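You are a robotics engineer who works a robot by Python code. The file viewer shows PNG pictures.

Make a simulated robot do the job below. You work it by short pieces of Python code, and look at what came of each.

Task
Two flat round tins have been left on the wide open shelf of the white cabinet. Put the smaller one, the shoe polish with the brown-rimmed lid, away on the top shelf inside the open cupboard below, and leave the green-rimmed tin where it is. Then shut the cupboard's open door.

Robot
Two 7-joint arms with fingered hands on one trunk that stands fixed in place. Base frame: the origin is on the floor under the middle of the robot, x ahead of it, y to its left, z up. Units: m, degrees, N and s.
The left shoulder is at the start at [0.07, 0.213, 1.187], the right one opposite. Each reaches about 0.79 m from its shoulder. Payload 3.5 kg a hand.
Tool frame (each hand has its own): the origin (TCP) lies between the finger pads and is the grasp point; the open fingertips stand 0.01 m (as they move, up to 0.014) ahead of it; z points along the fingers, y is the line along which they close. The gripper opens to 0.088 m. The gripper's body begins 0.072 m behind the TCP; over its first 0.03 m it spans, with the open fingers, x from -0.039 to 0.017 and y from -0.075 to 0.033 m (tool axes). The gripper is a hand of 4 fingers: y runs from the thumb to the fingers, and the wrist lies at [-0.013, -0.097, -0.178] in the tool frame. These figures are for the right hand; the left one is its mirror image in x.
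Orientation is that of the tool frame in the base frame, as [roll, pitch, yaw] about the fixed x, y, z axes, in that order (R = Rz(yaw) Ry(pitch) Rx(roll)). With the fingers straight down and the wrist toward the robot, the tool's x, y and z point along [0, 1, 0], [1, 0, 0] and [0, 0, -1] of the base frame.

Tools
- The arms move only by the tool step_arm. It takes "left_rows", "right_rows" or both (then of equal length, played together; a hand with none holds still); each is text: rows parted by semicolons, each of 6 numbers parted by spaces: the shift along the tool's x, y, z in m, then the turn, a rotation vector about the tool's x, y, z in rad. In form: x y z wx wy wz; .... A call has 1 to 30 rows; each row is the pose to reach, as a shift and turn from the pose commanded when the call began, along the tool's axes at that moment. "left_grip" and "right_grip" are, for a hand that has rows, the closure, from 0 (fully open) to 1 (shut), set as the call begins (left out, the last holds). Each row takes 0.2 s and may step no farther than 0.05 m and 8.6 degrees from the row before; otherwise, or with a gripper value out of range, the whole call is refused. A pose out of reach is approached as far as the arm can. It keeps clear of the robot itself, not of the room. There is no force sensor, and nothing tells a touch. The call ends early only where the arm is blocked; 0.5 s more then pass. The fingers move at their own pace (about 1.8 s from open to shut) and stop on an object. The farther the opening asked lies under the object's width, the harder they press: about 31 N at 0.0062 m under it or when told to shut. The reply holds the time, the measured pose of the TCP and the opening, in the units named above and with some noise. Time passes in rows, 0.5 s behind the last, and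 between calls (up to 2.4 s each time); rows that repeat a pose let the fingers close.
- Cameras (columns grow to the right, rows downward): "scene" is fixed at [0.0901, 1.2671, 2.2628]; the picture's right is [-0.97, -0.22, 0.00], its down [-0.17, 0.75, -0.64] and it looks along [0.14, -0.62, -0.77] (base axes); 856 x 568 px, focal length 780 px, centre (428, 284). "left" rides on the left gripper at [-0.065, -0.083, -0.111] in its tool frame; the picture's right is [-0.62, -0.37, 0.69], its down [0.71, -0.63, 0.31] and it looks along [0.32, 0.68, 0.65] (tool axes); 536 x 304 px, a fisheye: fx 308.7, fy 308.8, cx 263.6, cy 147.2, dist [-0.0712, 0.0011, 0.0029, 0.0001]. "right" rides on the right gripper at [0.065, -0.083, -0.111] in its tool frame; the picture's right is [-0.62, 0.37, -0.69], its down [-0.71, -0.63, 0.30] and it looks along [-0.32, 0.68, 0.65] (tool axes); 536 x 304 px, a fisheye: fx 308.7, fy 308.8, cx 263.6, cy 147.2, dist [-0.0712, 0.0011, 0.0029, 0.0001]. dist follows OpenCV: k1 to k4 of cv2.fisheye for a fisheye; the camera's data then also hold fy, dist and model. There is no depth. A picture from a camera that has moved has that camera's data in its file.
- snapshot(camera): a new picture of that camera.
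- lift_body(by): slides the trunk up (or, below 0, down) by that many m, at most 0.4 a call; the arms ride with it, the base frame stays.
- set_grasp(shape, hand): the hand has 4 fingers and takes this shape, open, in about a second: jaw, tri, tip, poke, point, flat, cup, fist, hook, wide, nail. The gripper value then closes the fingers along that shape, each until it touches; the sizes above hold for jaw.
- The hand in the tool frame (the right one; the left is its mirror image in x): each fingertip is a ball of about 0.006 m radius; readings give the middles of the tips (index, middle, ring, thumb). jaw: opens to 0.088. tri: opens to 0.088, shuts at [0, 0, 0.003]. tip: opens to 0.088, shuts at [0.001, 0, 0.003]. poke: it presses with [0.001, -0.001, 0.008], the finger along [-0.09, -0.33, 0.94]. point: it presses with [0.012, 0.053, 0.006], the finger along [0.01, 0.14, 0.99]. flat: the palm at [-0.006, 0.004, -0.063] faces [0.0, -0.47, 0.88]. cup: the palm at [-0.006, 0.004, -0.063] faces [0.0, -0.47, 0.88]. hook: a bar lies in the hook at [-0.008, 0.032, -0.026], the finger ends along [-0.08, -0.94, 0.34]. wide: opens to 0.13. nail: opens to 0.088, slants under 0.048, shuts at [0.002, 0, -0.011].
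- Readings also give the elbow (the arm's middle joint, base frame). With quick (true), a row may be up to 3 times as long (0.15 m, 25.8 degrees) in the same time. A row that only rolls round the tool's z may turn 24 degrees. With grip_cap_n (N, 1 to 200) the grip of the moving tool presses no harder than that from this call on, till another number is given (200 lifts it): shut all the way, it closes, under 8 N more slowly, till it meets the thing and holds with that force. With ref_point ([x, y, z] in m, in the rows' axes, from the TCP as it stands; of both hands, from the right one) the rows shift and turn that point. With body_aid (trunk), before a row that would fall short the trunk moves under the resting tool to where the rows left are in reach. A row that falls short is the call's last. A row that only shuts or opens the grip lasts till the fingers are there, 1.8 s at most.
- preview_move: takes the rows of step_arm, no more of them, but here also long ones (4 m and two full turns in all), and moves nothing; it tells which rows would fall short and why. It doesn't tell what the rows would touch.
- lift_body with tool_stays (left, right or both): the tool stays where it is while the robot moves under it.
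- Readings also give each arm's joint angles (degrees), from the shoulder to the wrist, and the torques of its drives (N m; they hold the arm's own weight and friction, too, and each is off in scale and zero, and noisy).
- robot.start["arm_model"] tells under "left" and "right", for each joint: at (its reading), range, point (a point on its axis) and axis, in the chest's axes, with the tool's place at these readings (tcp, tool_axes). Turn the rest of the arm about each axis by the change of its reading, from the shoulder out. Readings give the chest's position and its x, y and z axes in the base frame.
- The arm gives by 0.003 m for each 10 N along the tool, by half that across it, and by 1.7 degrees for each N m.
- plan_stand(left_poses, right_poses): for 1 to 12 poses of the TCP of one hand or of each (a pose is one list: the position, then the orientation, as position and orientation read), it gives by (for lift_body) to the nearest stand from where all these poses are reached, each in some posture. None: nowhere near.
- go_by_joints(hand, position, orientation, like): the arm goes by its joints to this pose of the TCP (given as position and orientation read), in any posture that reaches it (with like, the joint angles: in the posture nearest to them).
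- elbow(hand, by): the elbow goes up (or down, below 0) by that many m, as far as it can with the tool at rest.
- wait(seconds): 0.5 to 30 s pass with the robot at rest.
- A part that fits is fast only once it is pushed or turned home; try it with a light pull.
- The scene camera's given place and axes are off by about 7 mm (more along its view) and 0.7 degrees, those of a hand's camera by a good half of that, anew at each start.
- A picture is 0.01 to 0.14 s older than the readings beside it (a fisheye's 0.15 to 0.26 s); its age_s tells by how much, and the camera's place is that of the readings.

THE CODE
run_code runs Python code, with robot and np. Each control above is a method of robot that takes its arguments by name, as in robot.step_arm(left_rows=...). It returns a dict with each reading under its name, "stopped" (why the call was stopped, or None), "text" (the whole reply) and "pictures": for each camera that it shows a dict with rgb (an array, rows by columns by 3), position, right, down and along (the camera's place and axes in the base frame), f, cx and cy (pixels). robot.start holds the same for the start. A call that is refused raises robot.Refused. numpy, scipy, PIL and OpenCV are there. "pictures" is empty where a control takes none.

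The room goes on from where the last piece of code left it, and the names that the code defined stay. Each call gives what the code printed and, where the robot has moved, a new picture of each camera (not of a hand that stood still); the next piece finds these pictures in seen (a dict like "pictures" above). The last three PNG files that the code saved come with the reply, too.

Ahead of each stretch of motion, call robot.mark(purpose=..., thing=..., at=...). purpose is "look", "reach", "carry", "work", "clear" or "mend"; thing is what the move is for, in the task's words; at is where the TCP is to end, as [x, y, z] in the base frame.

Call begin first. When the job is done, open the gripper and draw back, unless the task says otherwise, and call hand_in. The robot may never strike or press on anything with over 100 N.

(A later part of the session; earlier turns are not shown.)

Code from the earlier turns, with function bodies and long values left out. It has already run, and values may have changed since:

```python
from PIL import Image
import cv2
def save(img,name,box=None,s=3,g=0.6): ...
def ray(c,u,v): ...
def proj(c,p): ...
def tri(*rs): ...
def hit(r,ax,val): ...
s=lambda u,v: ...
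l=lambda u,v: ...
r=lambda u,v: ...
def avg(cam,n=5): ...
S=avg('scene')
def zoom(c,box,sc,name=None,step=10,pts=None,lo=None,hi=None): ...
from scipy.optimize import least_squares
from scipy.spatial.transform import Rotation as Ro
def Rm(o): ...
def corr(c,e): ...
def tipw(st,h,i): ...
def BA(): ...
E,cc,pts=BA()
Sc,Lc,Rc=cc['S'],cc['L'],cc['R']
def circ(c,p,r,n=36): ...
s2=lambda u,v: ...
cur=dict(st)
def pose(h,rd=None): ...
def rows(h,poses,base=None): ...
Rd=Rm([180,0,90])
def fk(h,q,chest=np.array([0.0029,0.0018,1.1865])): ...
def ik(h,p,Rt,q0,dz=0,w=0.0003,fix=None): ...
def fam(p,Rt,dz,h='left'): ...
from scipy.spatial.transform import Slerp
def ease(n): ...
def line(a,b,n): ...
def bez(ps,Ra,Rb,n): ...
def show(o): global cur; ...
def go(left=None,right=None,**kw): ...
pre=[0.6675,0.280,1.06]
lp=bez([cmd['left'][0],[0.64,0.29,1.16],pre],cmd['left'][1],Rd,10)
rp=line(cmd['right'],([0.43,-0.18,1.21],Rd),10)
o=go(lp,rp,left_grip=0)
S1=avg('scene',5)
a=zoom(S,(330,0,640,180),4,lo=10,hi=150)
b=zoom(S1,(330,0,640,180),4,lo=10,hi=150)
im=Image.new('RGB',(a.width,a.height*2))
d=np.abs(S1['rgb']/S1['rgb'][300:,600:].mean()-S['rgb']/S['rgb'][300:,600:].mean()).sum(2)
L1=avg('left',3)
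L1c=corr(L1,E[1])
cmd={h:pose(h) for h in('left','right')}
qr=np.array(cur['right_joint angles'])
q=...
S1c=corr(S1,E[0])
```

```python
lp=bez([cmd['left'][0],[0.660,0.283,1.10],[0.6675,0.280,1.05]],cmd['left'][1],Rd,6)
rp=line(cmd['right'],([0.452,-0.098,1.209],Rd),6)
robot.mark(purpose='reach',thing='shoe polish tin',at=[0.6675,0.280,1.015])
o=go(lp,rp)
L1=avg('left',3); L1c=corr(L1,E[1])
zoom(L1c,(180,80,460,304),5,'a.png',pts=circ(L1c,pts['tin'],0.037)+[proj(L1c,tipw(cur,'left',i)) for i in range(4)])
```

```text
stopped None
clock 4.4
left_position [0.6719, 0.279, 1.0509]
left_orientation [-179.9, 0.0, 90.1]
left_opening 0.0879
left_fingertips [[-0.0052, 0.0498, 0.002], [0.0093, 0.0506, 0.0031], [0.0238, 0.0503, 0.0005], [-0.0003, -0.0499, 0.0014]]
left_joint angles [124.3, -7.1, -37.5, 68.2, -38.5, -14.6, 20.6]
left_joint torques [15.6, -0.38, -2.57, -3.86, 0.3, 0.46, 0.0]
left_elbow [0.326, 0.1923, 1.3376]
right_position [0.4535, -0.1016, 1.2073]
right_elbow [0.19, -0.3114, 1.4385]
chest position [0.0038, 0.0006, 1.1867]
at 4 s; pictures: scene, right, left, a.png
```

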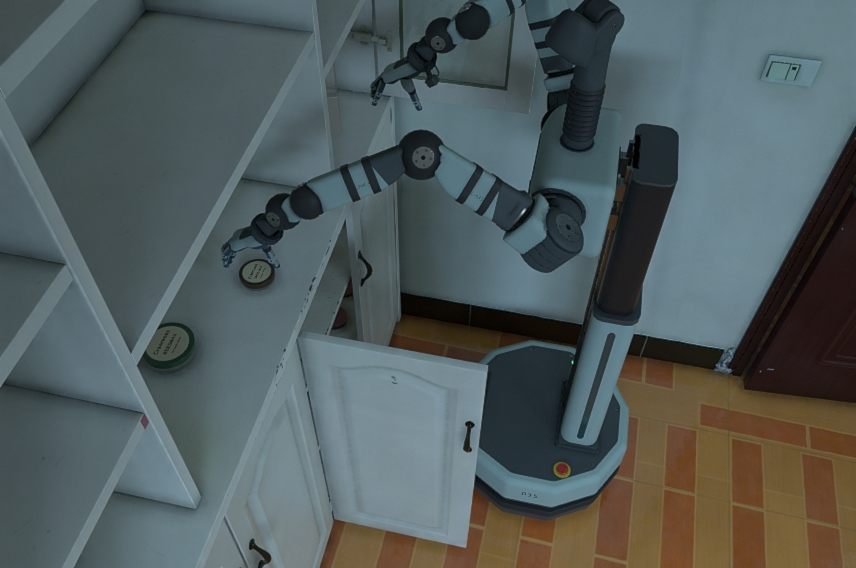

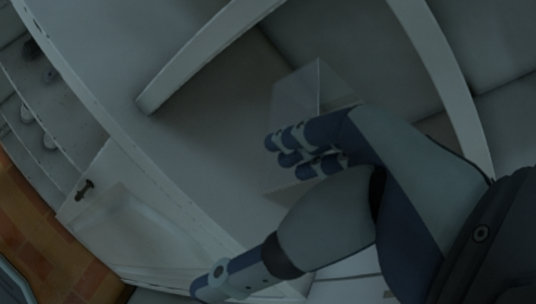

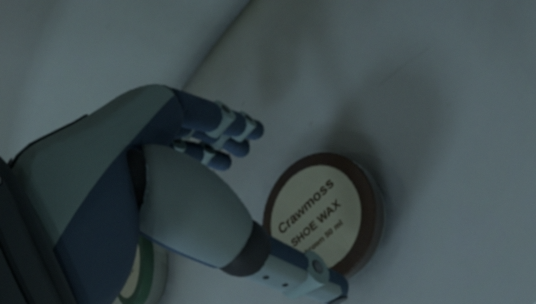

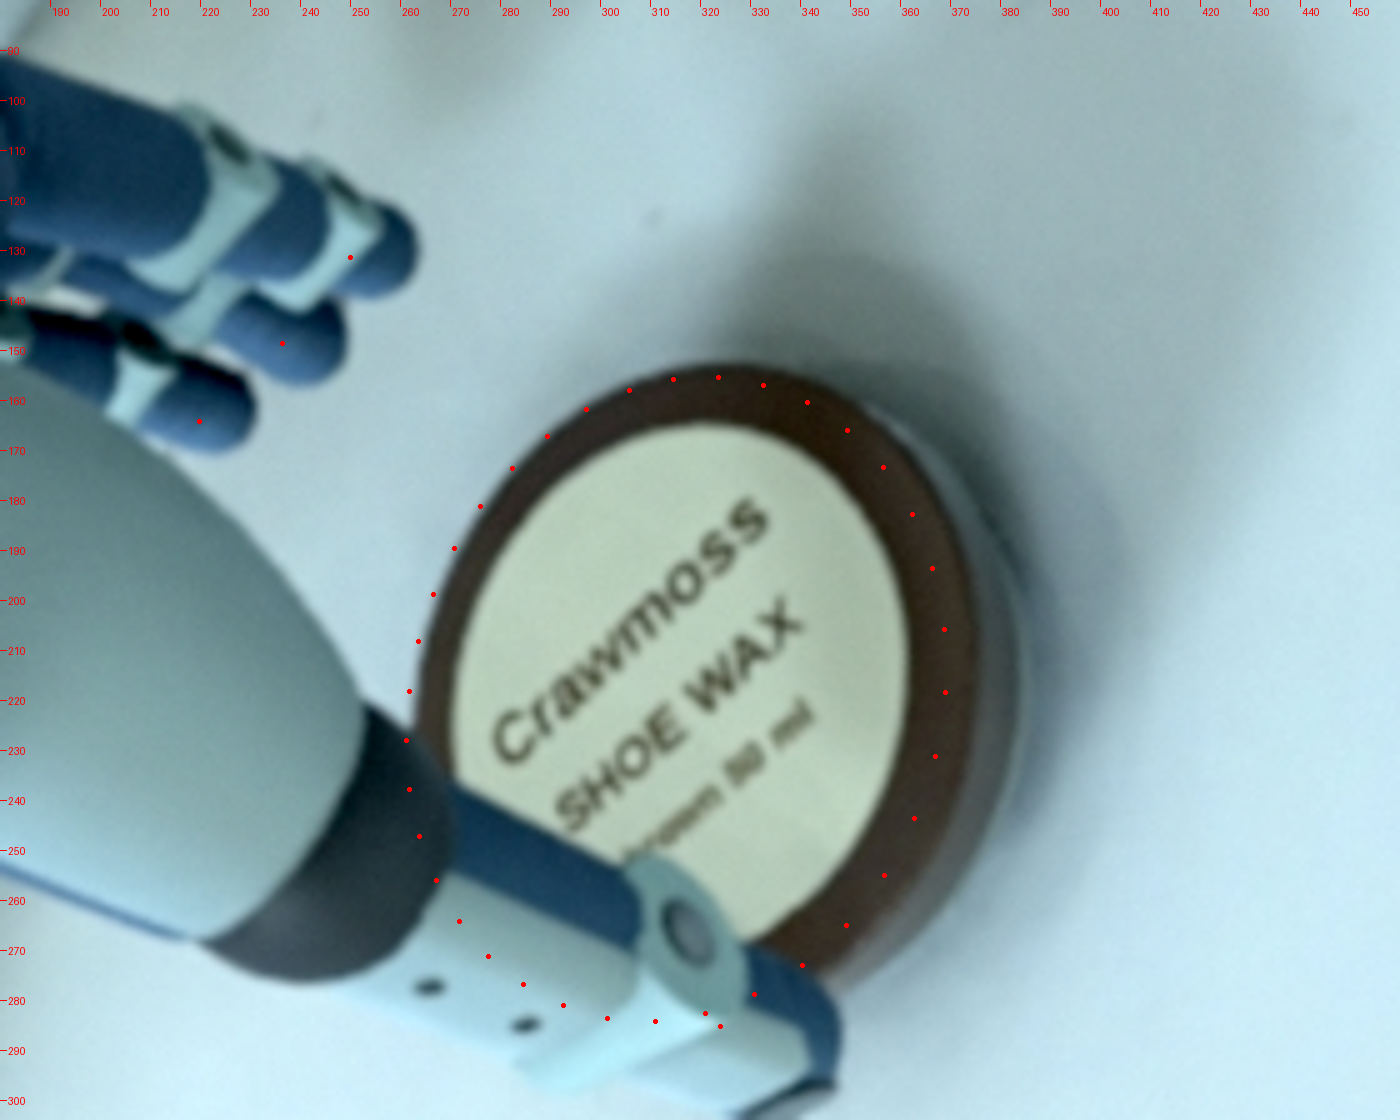

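```python
def edge_pts(c,p,r,skip=None):
    g=c['rgb'].astype(np.float32)[...,1]; out=[]
    for a in np.linspace(0,2*np.pi,72,endpoint=False):
        rr=np.linspace(r-0.005,r+0.004,40)
        uv=np.array([proj(c,np.array(p)+[x*np.cos(a),x*np.sin(a),0]) for x in rr])
        if skip and skip(uv[20]): continue
        v=cv2.remap(g,(uv[:,0]-.5).astype(np.float32)[None],(uv[:,1]-.5).astype(np.float32)[None],cv2.INTER_LINEAR)[0]
        i0=np.argmin(v); 
        if i0<5: continue
        m=(v[:i0].max()+v[i0])/2; i=np.where(v[:i0]>m)[0][-1]
        f=(v[i]-m)/(v[i]-v[i+1]); out.append(uv[i]*(1-f)+uv[i+1]*f)
    return out
sets=[(Sc,edge_pts(Sc,pts['tin'],0.0315)),(Lc,edge_pts(Lc,pts['tin'],0.0315)),(L1c,edge_pts(L1c,pts['tin'],0.0315,lambda uv:uv[1]>232+(uv[0]-270)*0.5 or (uv[1]>245 and uv[0]<335)))]
for z in (1.018,1.021,1.024):
    for c,ep in sets:
        W=np.array([hit(ray(c,*uv),2,z) for uv in ep])[:,:2]
        q=least_squares(lambda x:np.linalg.norm(W-x[:2],axis=1)-x[2],[.667,.283,.031],loss='soft_l1',f_scale=0.0004)
        print(z,len(ep),np.round(q.x*1000,1))
```

```text
1.018 72 [668.6 280.8  30.4]
1.018 72 [672.3 282.   30.9]
1.018 49 [668.5 282.9  31.4]
1.021 72 [667.2 283.1  30.4]
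1.021 72 [669.1 282.4  30.6]
1.021 49 [666.8 281.5  30.7]
1.024 72 [665.8 285.5  30.3]
1.024 72 [665.9 282.8  30.3]
1.024 49 [665.1 280.1  30.1]
at 4 s; pictures: none, as the robot has not moved
```

```python
cmd={h:pose(h) for h in('left','right')}
g=[0.6665,0.279,1.015]
lp=bez([cmd['left'][0],[0.6665,0.279,1.04],g],cmd['left'][1],Rd,4)
robot.mark(purpose='reach',thing='shoe polish tin',at=g)
o=go(lp)
if o['stopped'] is None and np.linalg.norm(np.array(o['left_position'])-g)<0.003:
    o=go([cmd['left']],left_grip=1,grip_cap_n=15)
L2=avg('left',3); L2c=corr(L2,E[1])
zoom(L2c,(180,80,460,304),5,'a.png',pts=circ(L2c,[0.6665,0.282,1.022],0.0305)+[proj(L2c,tipw(cur,'left',i)) for i in range(4)])
zoom(avg('scene',3),(200,200,320,310),9,'b.png')
```

```text
stopped None
clock 5.7
left_position [0.667, 0.2784, 1.0143]
left_orientation [-179.9, 0.0, 90.1]
left_opening 0.0879
left_fingertips [[-0.0052, 0.0498, 0.002], [0.0093, 0.0506, 0.0031], [0.0238, 0.0503, 0.0005], [-0.0003, -0.0499, 0.0014]]
left_joint angles [121.7, -8.2, -36.9, 71.8, -36.5, -9.4, 19.1]
left_joint torques [15.72, -0.41, -2.72, -3.59, 0.3, 0.51, -0.06]
left_elbow [0.3321, 0.1874, 1.3216]
right_position [0.4536, -0.1016, 1.2073]
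right_elbow [0.19, -0.3114, 1.4385]
chest position [0.0039, 0.0006, 1.1867]
stopped None
clock 7.4
left_position [0.6662, 0.2774, 1.0137]
left_orientation [-179.9, 0.0, 90.1]
left_opening 0.0712
left_fingertips [[-0.0053, 0.0407, 0.0031], [0.0103, 0.0427, 0.0032], [0.0232, 0.039, -0.0004], [-0.0016, -0.0426, 0.0027]]
left_joint angles [121.9, -8.3, -36.9, 72.2, -36.5, -9.2, 19.0]
left_joint torques [16.02, -0.55, -2.95, -3.61, 0.28, 0.5, -0.02]
left_elbow [0.3321, 0.1865, 1.3225]
right_position [0.4536, -0.1016, 1.2074]
right_elbow [0.19, -0.3114, 1.4385]
chest position [0.0039, 0.0006, 1.1867]
at 7 s; pictures: scene, left, a.png, b.png
```

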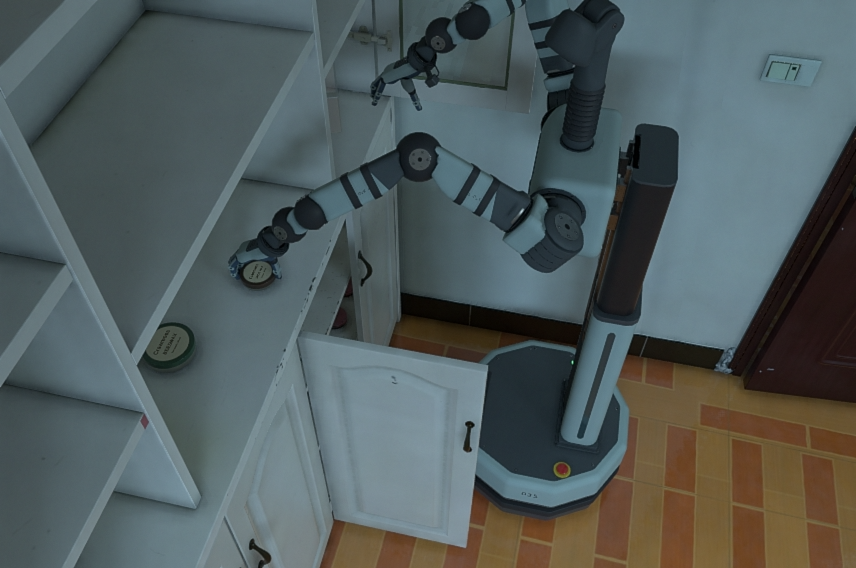

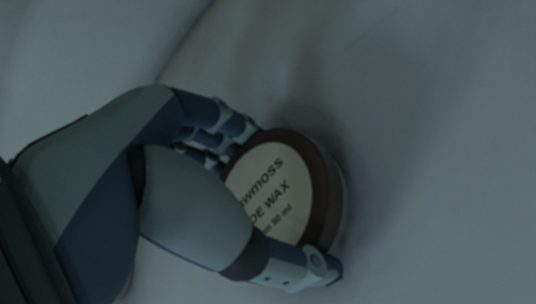

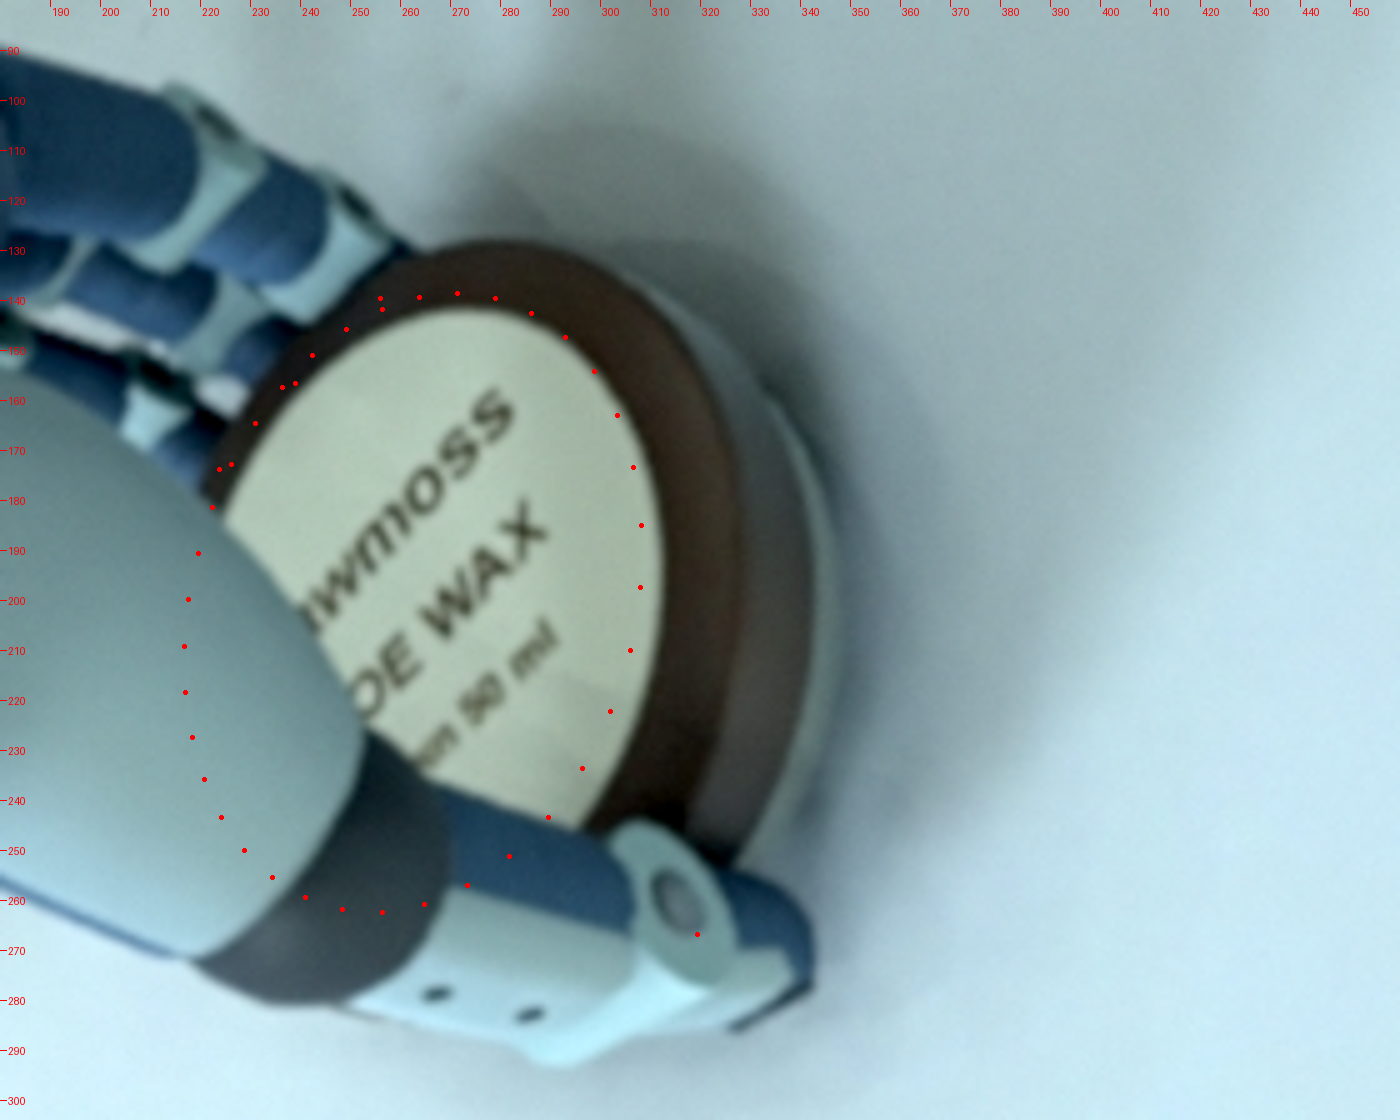

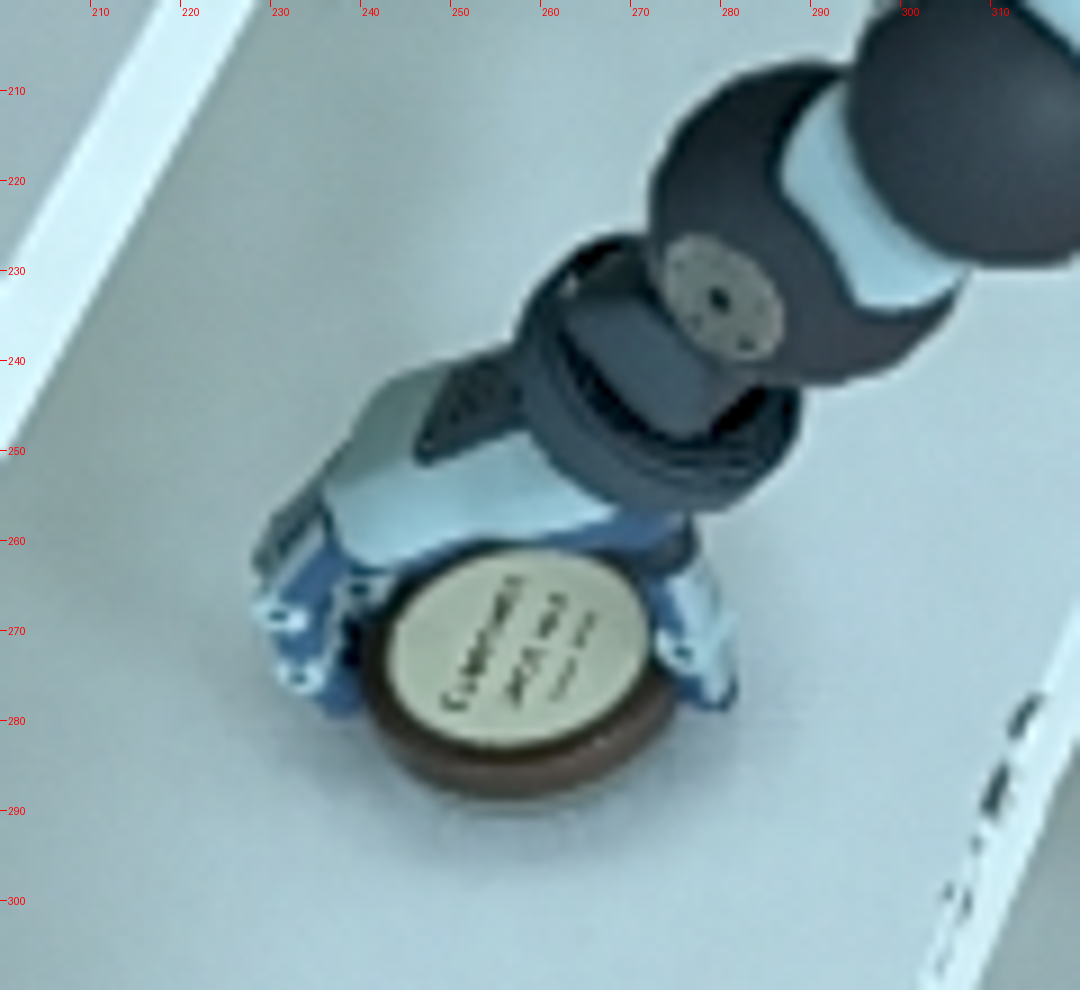

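```python
grasp_z=cur['left_position'][2]
def sim(h,path,q,dz=0,every=1):
    q=np.array(q,float)
    for i,(p,Rr) in enumerate(path):
        q,e,P_=ik(h,np.array(p),Rr,q,dz,w=0.0002)
        if i%every==0 or i==len(path)-1: print(np.array(p),q.round(0),round(e,4),'el',P_[3],'w5',P_[4])
    return q
out=[0.47,0.12,1.065]
lp=bez([cmd['left'][0],[0.6665,0.279,1.09],[0.58,0.21,1.075],out],Rd,Rd,11)
q=sim('left',lp,cur['left_joint angles'],0,2)
lp2=line(([0.47,0.12,0.705],Rd),([0.68,0.10,0.70],Rd),8)
q=sim('left',lp2,q,-0.36,2)
print(robot.preview_move(left_rows=rows('left',lp+[([0.68,0.10,1.06],Rd),([0.68,0.10,1.04],Rd)]))['text'])
```

```text
[0.665 0.278 1.031] [123.  -8. -37.  71. -37. -12.  20.] 0.0 el [0.33  0.19  1.327] w5 [0.515 0.295 1.257]
[0.64  0.258 1.063] [130. -13. -37.  80. -39. -11.  20.] 0.0 el [0.308 0.165 1.357] w5 [0.49  0.275 1.29 ]
[0.593 0.22  1.073] [138. -22. -36.  95. -40.  -7.  19.] 0.0 el [0.273 0.117 1.38 ] w5 [0.446 0.235 1.304]
[0.542 0.179 1.072] [152. -23. -19. 110. -27.  -5.  15.] 0.0 el [0.224 0.107 1.417] w5 [0.397 0.193 1.303]
[0.499 0.143 1.068] [161. -23.  -6. 120. -18.  -2.  17.] 0.0 el [0.186 0.101 1.436] w5 [0.356 0.157 1.302]
[0.47  0.12  1.065] [166. -23.   2. 126. -13.  -1.  20.] 0.0 el [0.162 0.097 1.444] w5 [0.329 0.133 1.3  ]
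[0.487 0.118 0.705] [163. -23.   1. 122. -12.  -2.  20.] 0.0 el [0.175 0.099 1.08 ] w5 [0.345 0.132 0.939]
[0.542 0.113 0.703] [154. -21.  -2. 109. -11.  -7.  20.] 0.0 el [0.214 0.107 1.063] w5 [0.395 0.129 0.933]
[0.608 0.107 0.702] [143. -19.  -4.  91. -10. -15.  20.] 0.0 el [0.26  0.118 1.034] w5 [0.456 0.126 0.925]
[0.663 0.102 0.7  ] [133. -17.  -6.  73.  -9. -23.  20.] 0.0 el [0.297 0.13  0.998] w5 [0.505 0.124 0.916]
[0.68 0.1  0.7 ] [129. -16.  -7.  66.  -8. -26.  20.] 0.0 el [0.309 0.135 0.984] w5 [0.52  0.123 0.912]
every row is in reach
left fingertips at the last pose, as now bent (base frame): [[0.718, 0.094, 1.037], [0.72, 0.109, 1.037], [0.716, 0.122, 1.04], [0.635, 0.098, 1.037]]
at 7 s; pictures: scene
```

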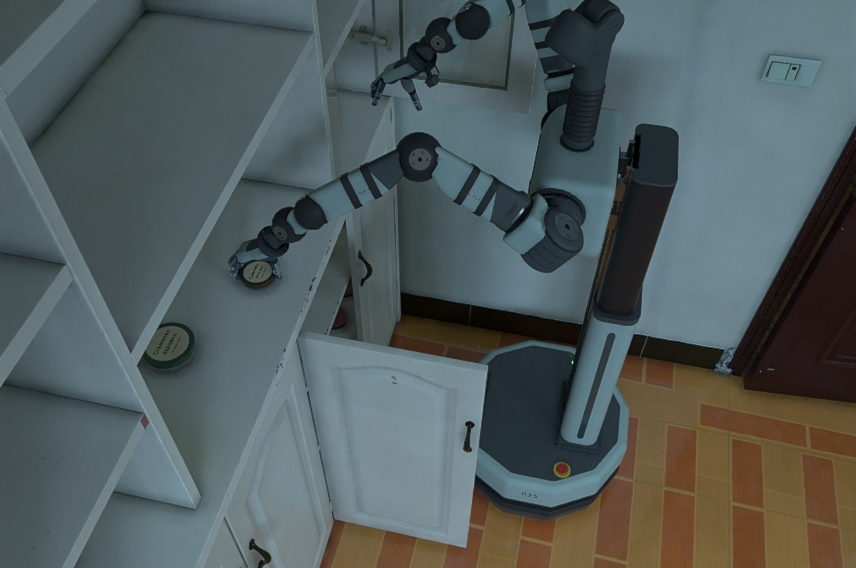

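```python
out=[0.465,0.18,1.065]
lp=bez([cmd['left'][0],[0.6665,0.279,1.09],[0.58,0.23,1.075],out],Rd,Rd,11)
robot.mark(purpose='carry',thing='shoe polish tin',at=out)
o=go(lp)
L3=avg('left',3); L3c=corr(L3,E[1])
zoom(L3c,(0,0,536,304),3,'a.png',step=20)
```

```text
stopped None
clock 10.2
left_position [0.4613, 0.1773, 1.0656]
left_orientation [-179.9, 0.0, 90.1]
left_opening 0.0703
left_fingertips [[-0.0053, 0.0407, 0.0031], [0.009, 0.0415, 0.004], [0.0234, 0.0404, -0.0002], [-0.0001, -0.0415, 0.0031]]
left_joint angles [166.5, -10.3, -2.3, 130.6, -8.3, 1.4, 6.4]
left_joint torques [8.49, 1.62, -0.55, -4.1, 0.04, 0.46, 0.05]
left_elbow [0.1684, 0.1593, 1.4632]
right_position [0.4537, -0.1019, 1.2075]
right_elbow [0.1976, -0.3117, 1.4389]
chest position [0.0034, -0.001, 1.1853]
at 10 s; pictures: scene, left, a.png
```

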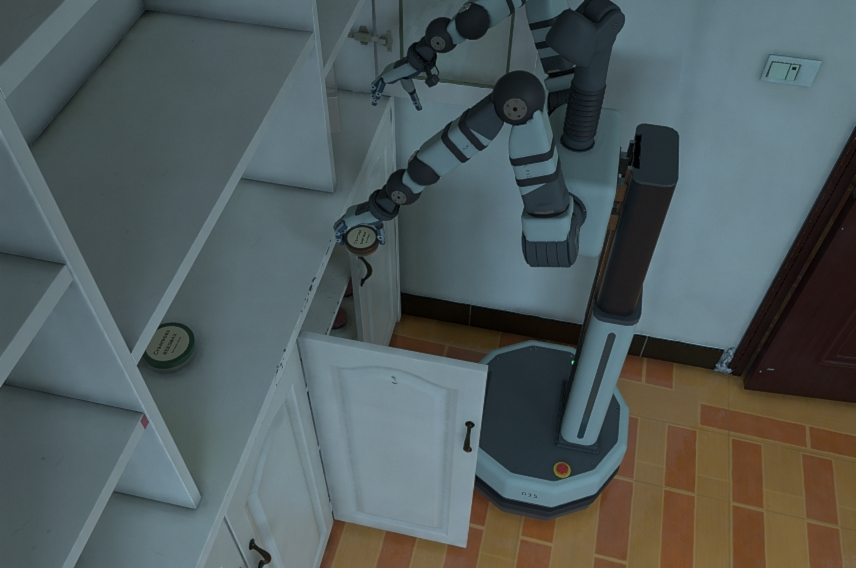

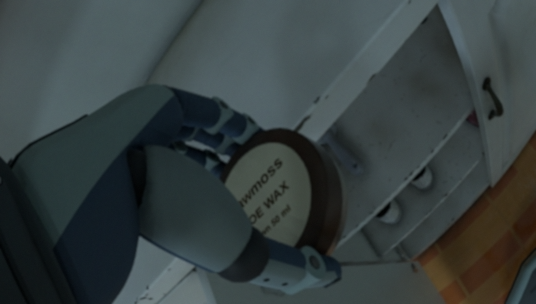

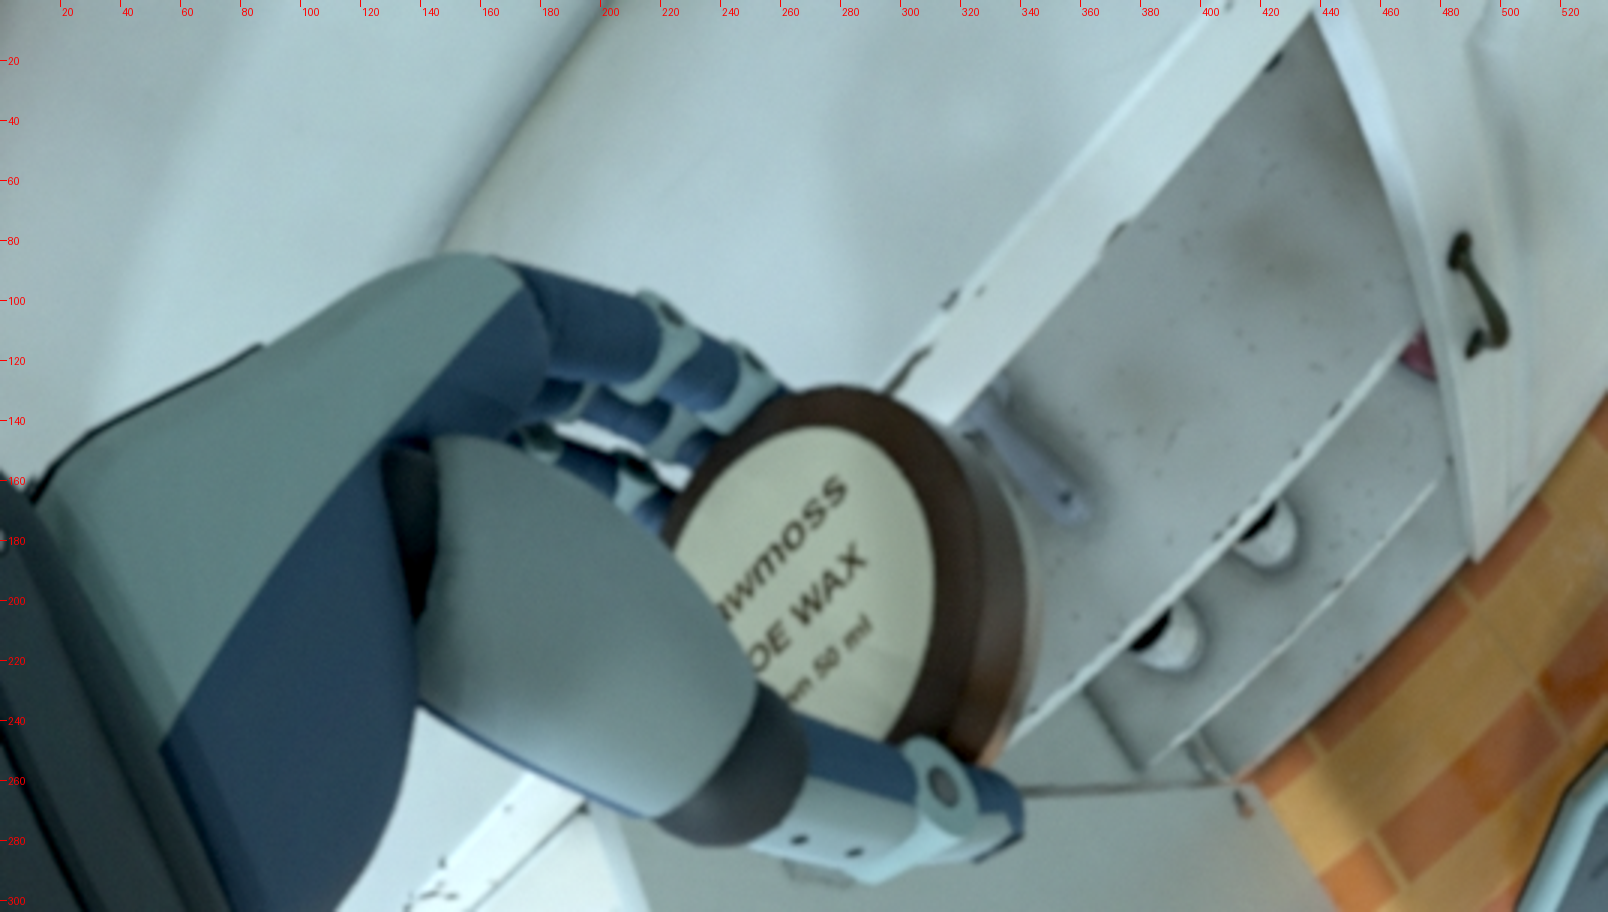

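```python
robot.mark(purpose='carry',thing='shoe polish tin',at=[0.461,0.177,0.71])
o=robot.lift_body(by=-0.355); show(o)
cmd={h:pose(h) for h in('left','right')}
L4=avg('left',3); L4c=corr(L4,E[1]); R4=avg('right',3); R4c=corr(R4,E[2])
zoom(L4c,(0,0,536,304),3,'a.png',step=20,pts=[proj(L4c,pts[k]) for k in('t1','t2','t3','dot')]+circ(L4c,[0.68,0.105,0.666],0.037))
zoom(R4c,(0,0,536,304),3,'b.png',step=20)
```

```text
stopped None
clock 15.1
left_position [0.4617, 0.1781, 0.7126]
left_orientation [-179.9, 0.0, 90.1]
left_opening 0.0703
left_fingertips [[-0.0054, 0.0402, 0.0029], [0.009, 0.0415, 0.004], [0.0234, 0.0404, -0.0002], [-0.0006, -0.0422, 0.0027]]
left_joint angles [166.7, -9.9, -2.2, 130.6, -8.0, 1.2, 6.2]
left_joint torques [7.26, 2.35, -0.6, -4.05, 0.12, 0.65, 0.01]
left_elbow [0.166, 0.1622, 1.1092]
right_position [0.4529, -0.1026, 0.8541]
right_elbow [0.1941, -0.3113, 1.0819]
chest position [0.0023, -0.0006, 0.8308]
at 15 s; pictures: scene, right, left, a.png, b.png
```

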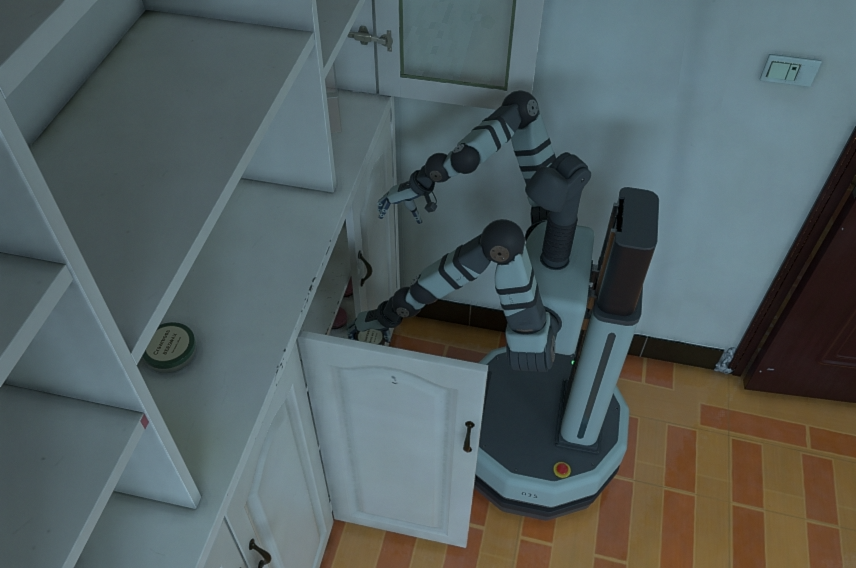

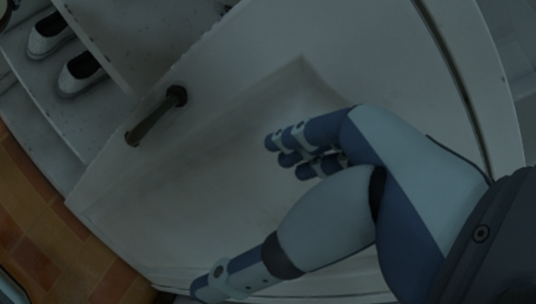

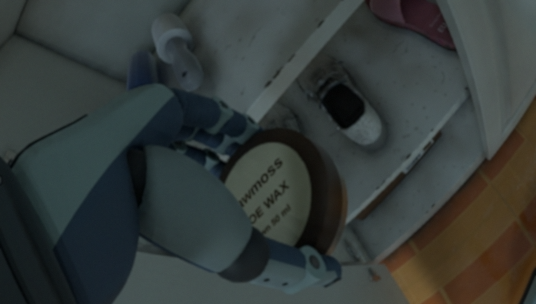

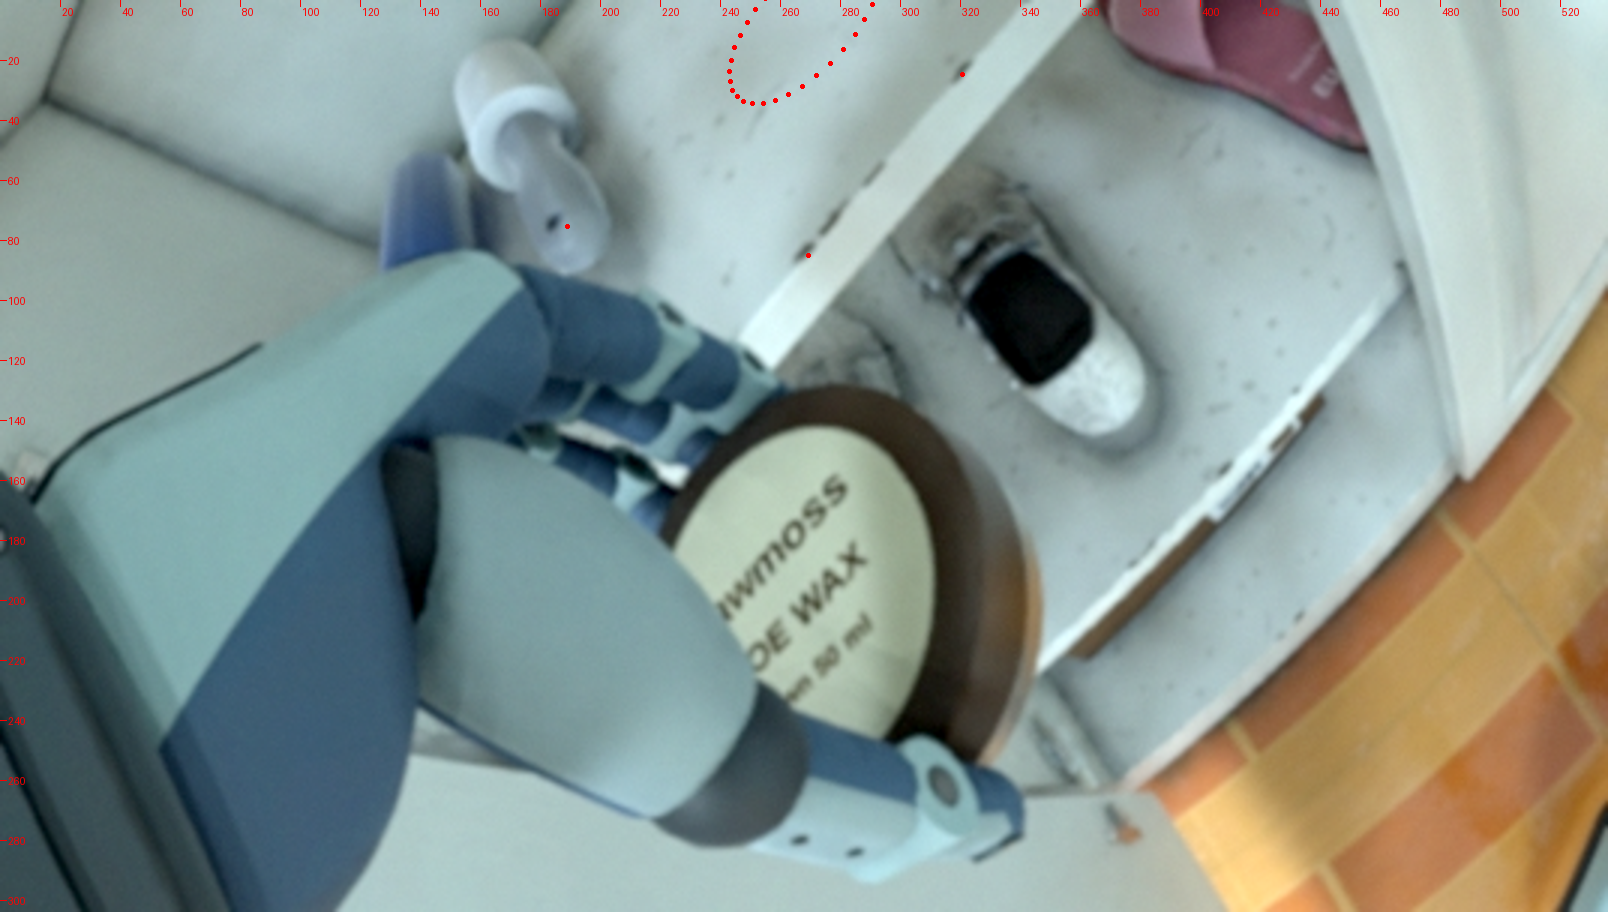

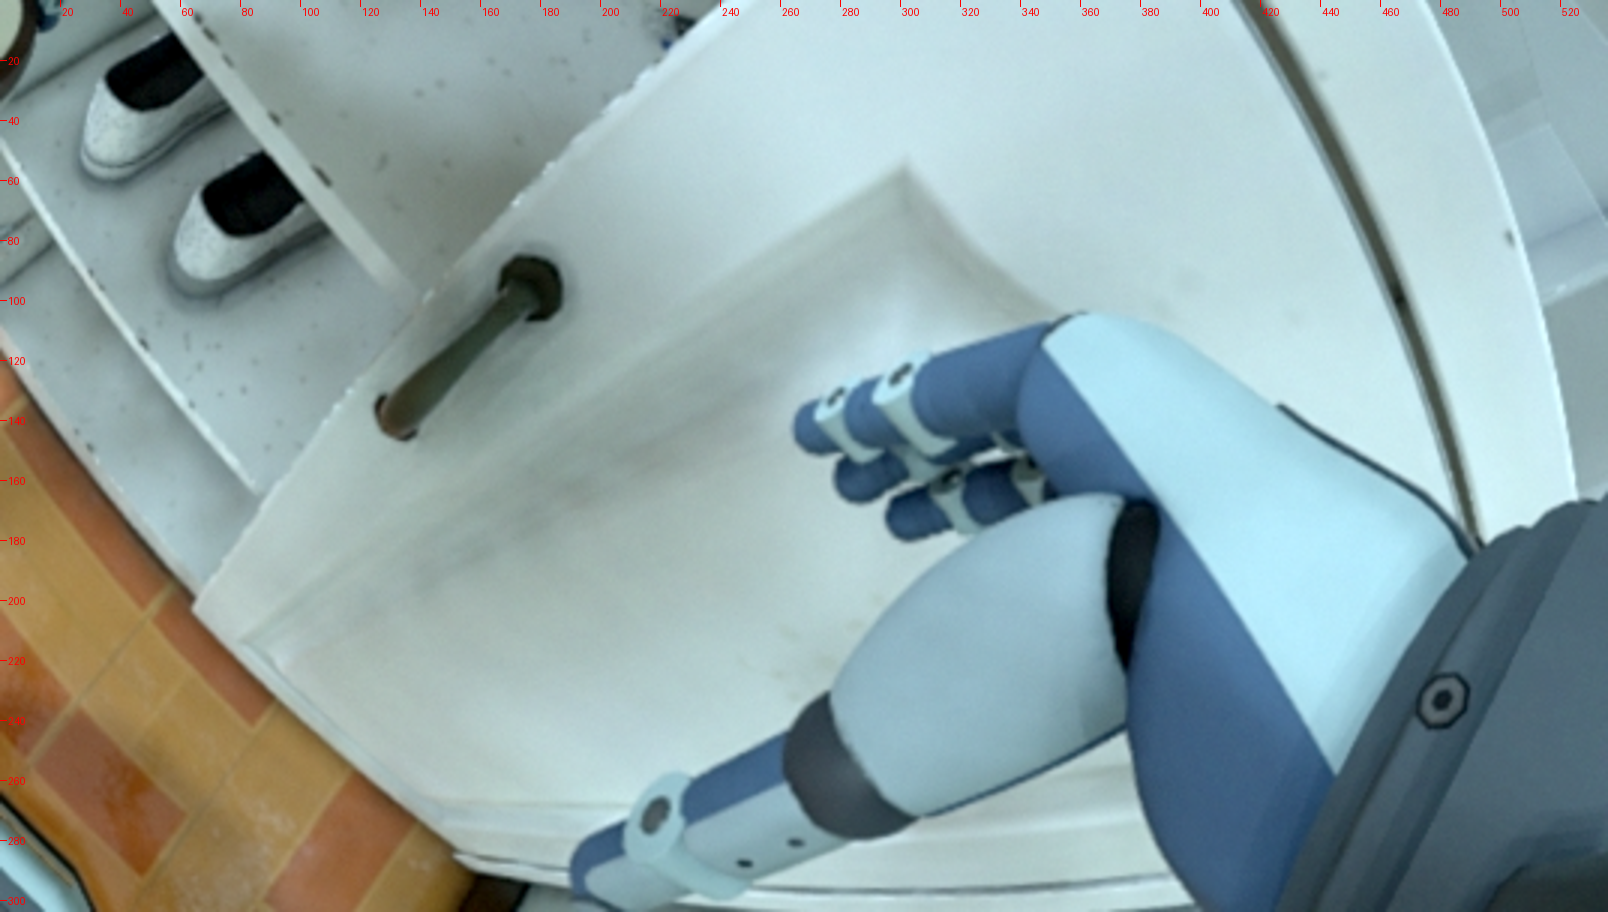

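```python
print('t2',tri(ray(L4c,321,24.3),ray(R4c,92,39.5),ray(Lc,486.2,94.2),ray(Sc,333.9,312.7)))
print('t2 near',tri(ray(L4c,321,24.3),ray(R4c,92,39.5)))
print('t3',tri(ray(L4c,267.7,84),ray(Lc,470.3,114.8),ray(Sc,326,333.7)))
print('dark thing',hit(ray(R4c,223,12),2,0.675),hit(ray(L3c,424,21),2,0.675),tri(ray(R4c,223,12),ray(L3c,424,21)))
print('roller',tri(ray(L4c,184,73.5),ray(Lc,433.3,105.3)),[hit(ray(L4c,*uv),2,0.69) for uv in[(203,72),(192,40),(180,20)]])
spot=[0.675,0.105,0.666]
a=zoom(L3c,(300,0,500,200),5,pts=circ(L3c,spot,0.037)); b=zoom(R4c,(40,0,260,110),5,pts=circ(R4c,spot,0.037))
a.save('a.png'); b.save('b.png')
zoom(L4c,(150,0,380,130),6,'c.png',pts=[proj(L4c,[0.586,y,0.666]) for y in np.arange(0.05,0.22,0.01)])
```

```text
t2 (array([0.586, 0.091, 0.666]), [0.0012, 0.001, 0.0004, 0.0007])
t2 near (array([0.584, 0.091, 0.668]), [0.0008, 0.0008])
t3 (array([0.587, 0.16 , 0.666]), [0.0008, 0.0004, 0.0005])
dark thing [0.825 0.022 0.675] [ 0.783 -0.111  0.675] (array([ 0.633, -0.019,  0.826]), [0.0276, 0.0276])
roller (array([0.661, 0.212, 0.704]), [0.0009, 0.0009]) [array([0.655, 0.198, 0.69 ]), array([0.739, 0.193, 0.69 ]), array([0.841, 0.196, 0.69 ])]
at 15 s; pictures: a.png, b.png, c.png
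```

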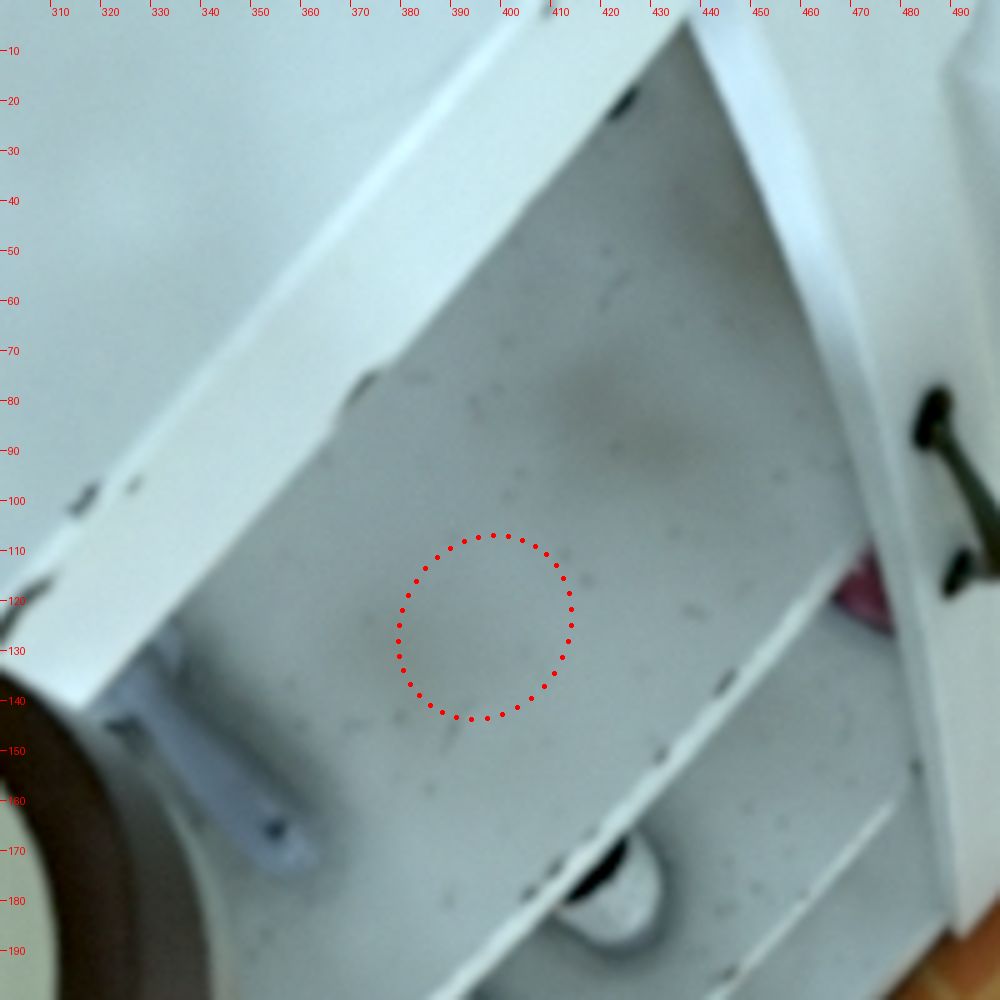

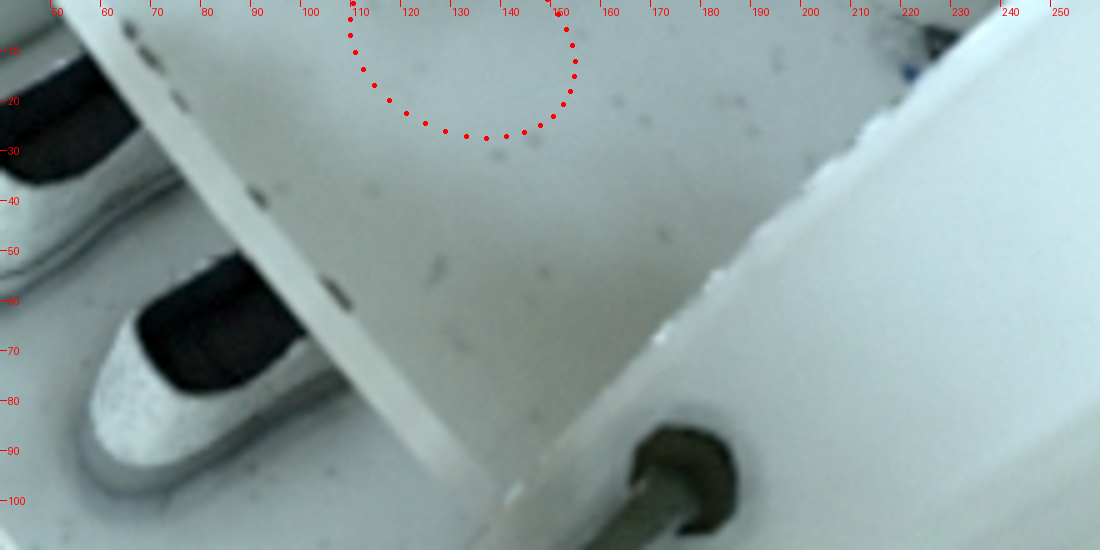

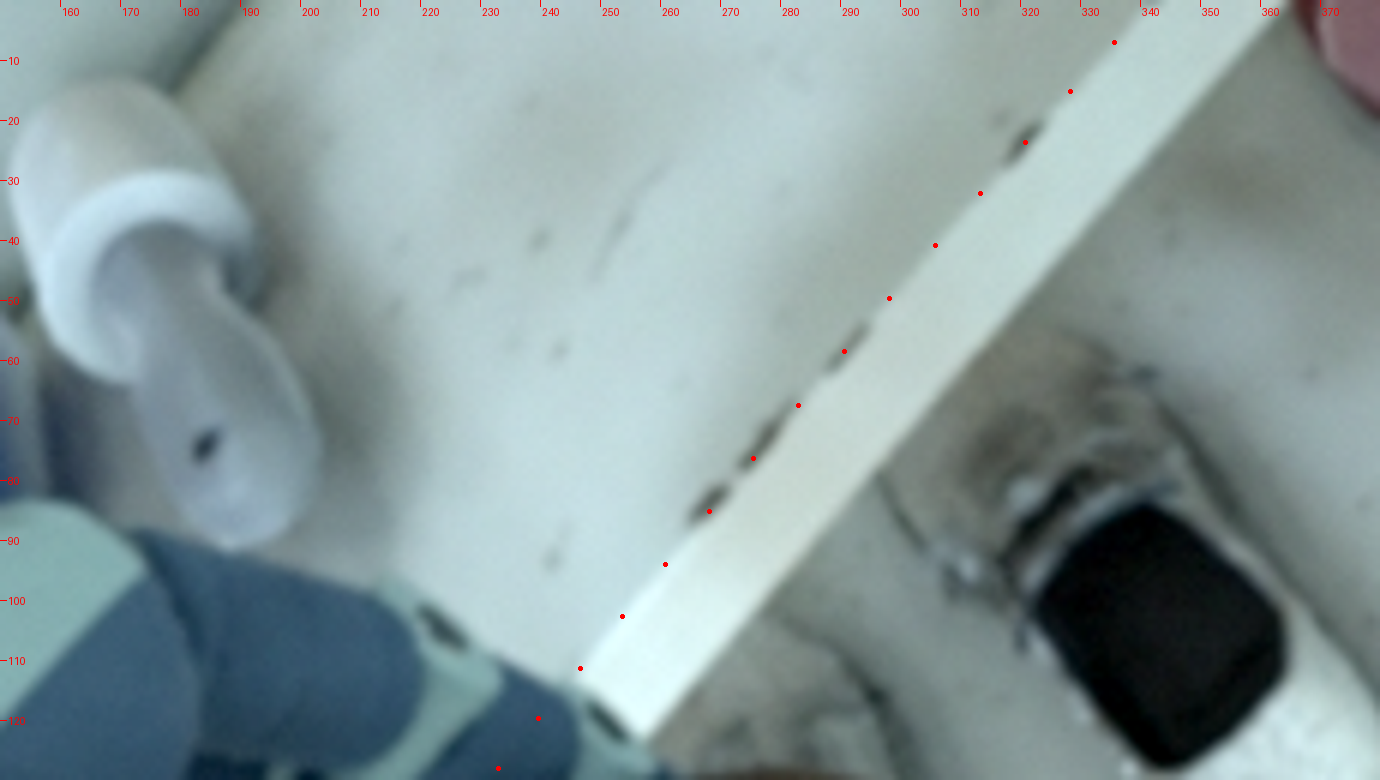

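```python
lp=bez([cmd['left'][0],[0.53,0.115,0.712],[0.64,0.103,0.706],[0.672,0.103,0.692]],cmd['left'][1],Rd,10)
print(robot.preview_move(left_rows=rows('left',lp))['text'])
robot.mark(purpose='carry',thing='shoe polish tin',at=[0.672,0.103,0.680])
o=go(lp)
L5=avg('left',3); L5c=corr(L5,E[1])
zoom(L5c,(0,0,536,304),3,'a.png',step=20,pts=[proj(L5c,pts[k]) for k in('t1','t2','t3','dot')])
```

```text
every row is in reach
left fingertips at the last pose, as now bent (base frame): [[0.713, 0.098, 0.688], [0.714, 0.112, 0.688], [0.712, 0.126, 0.691], [0.63, 0.103, 0.687]]
stopped None
clock 17.6
left_position [0.6716, 0.1042, 0.6912]
left_orientation [179.9, -0.3, 90.0]
left_opening 0.0693
left_fingertips [[-0.0054, 0.0402, 0.0029], [0.009, 0.0415, 0.004], [0.0234, 0.0404, -0.0002], [-0.0006, -0.0422, 0.0027]]
left_joint angles [130.7, -11.2, 4.1, 71.4, 3.9, -21.9, 9.9]
left_joint torques [15.75, 2.55, -0.08, -4.9, 0.23, 0.63, 0.02]
left_elbow [0.3075, 0.1513, 0.9975]
right_position [0.4523, -0.1022, 0.8529]
right_elbow [0.1922, -0.3102, 1.0829]
chest position [0.0031, -0.0006, 0.8317]
at 18 s; pictures: scene, left, a.png
```

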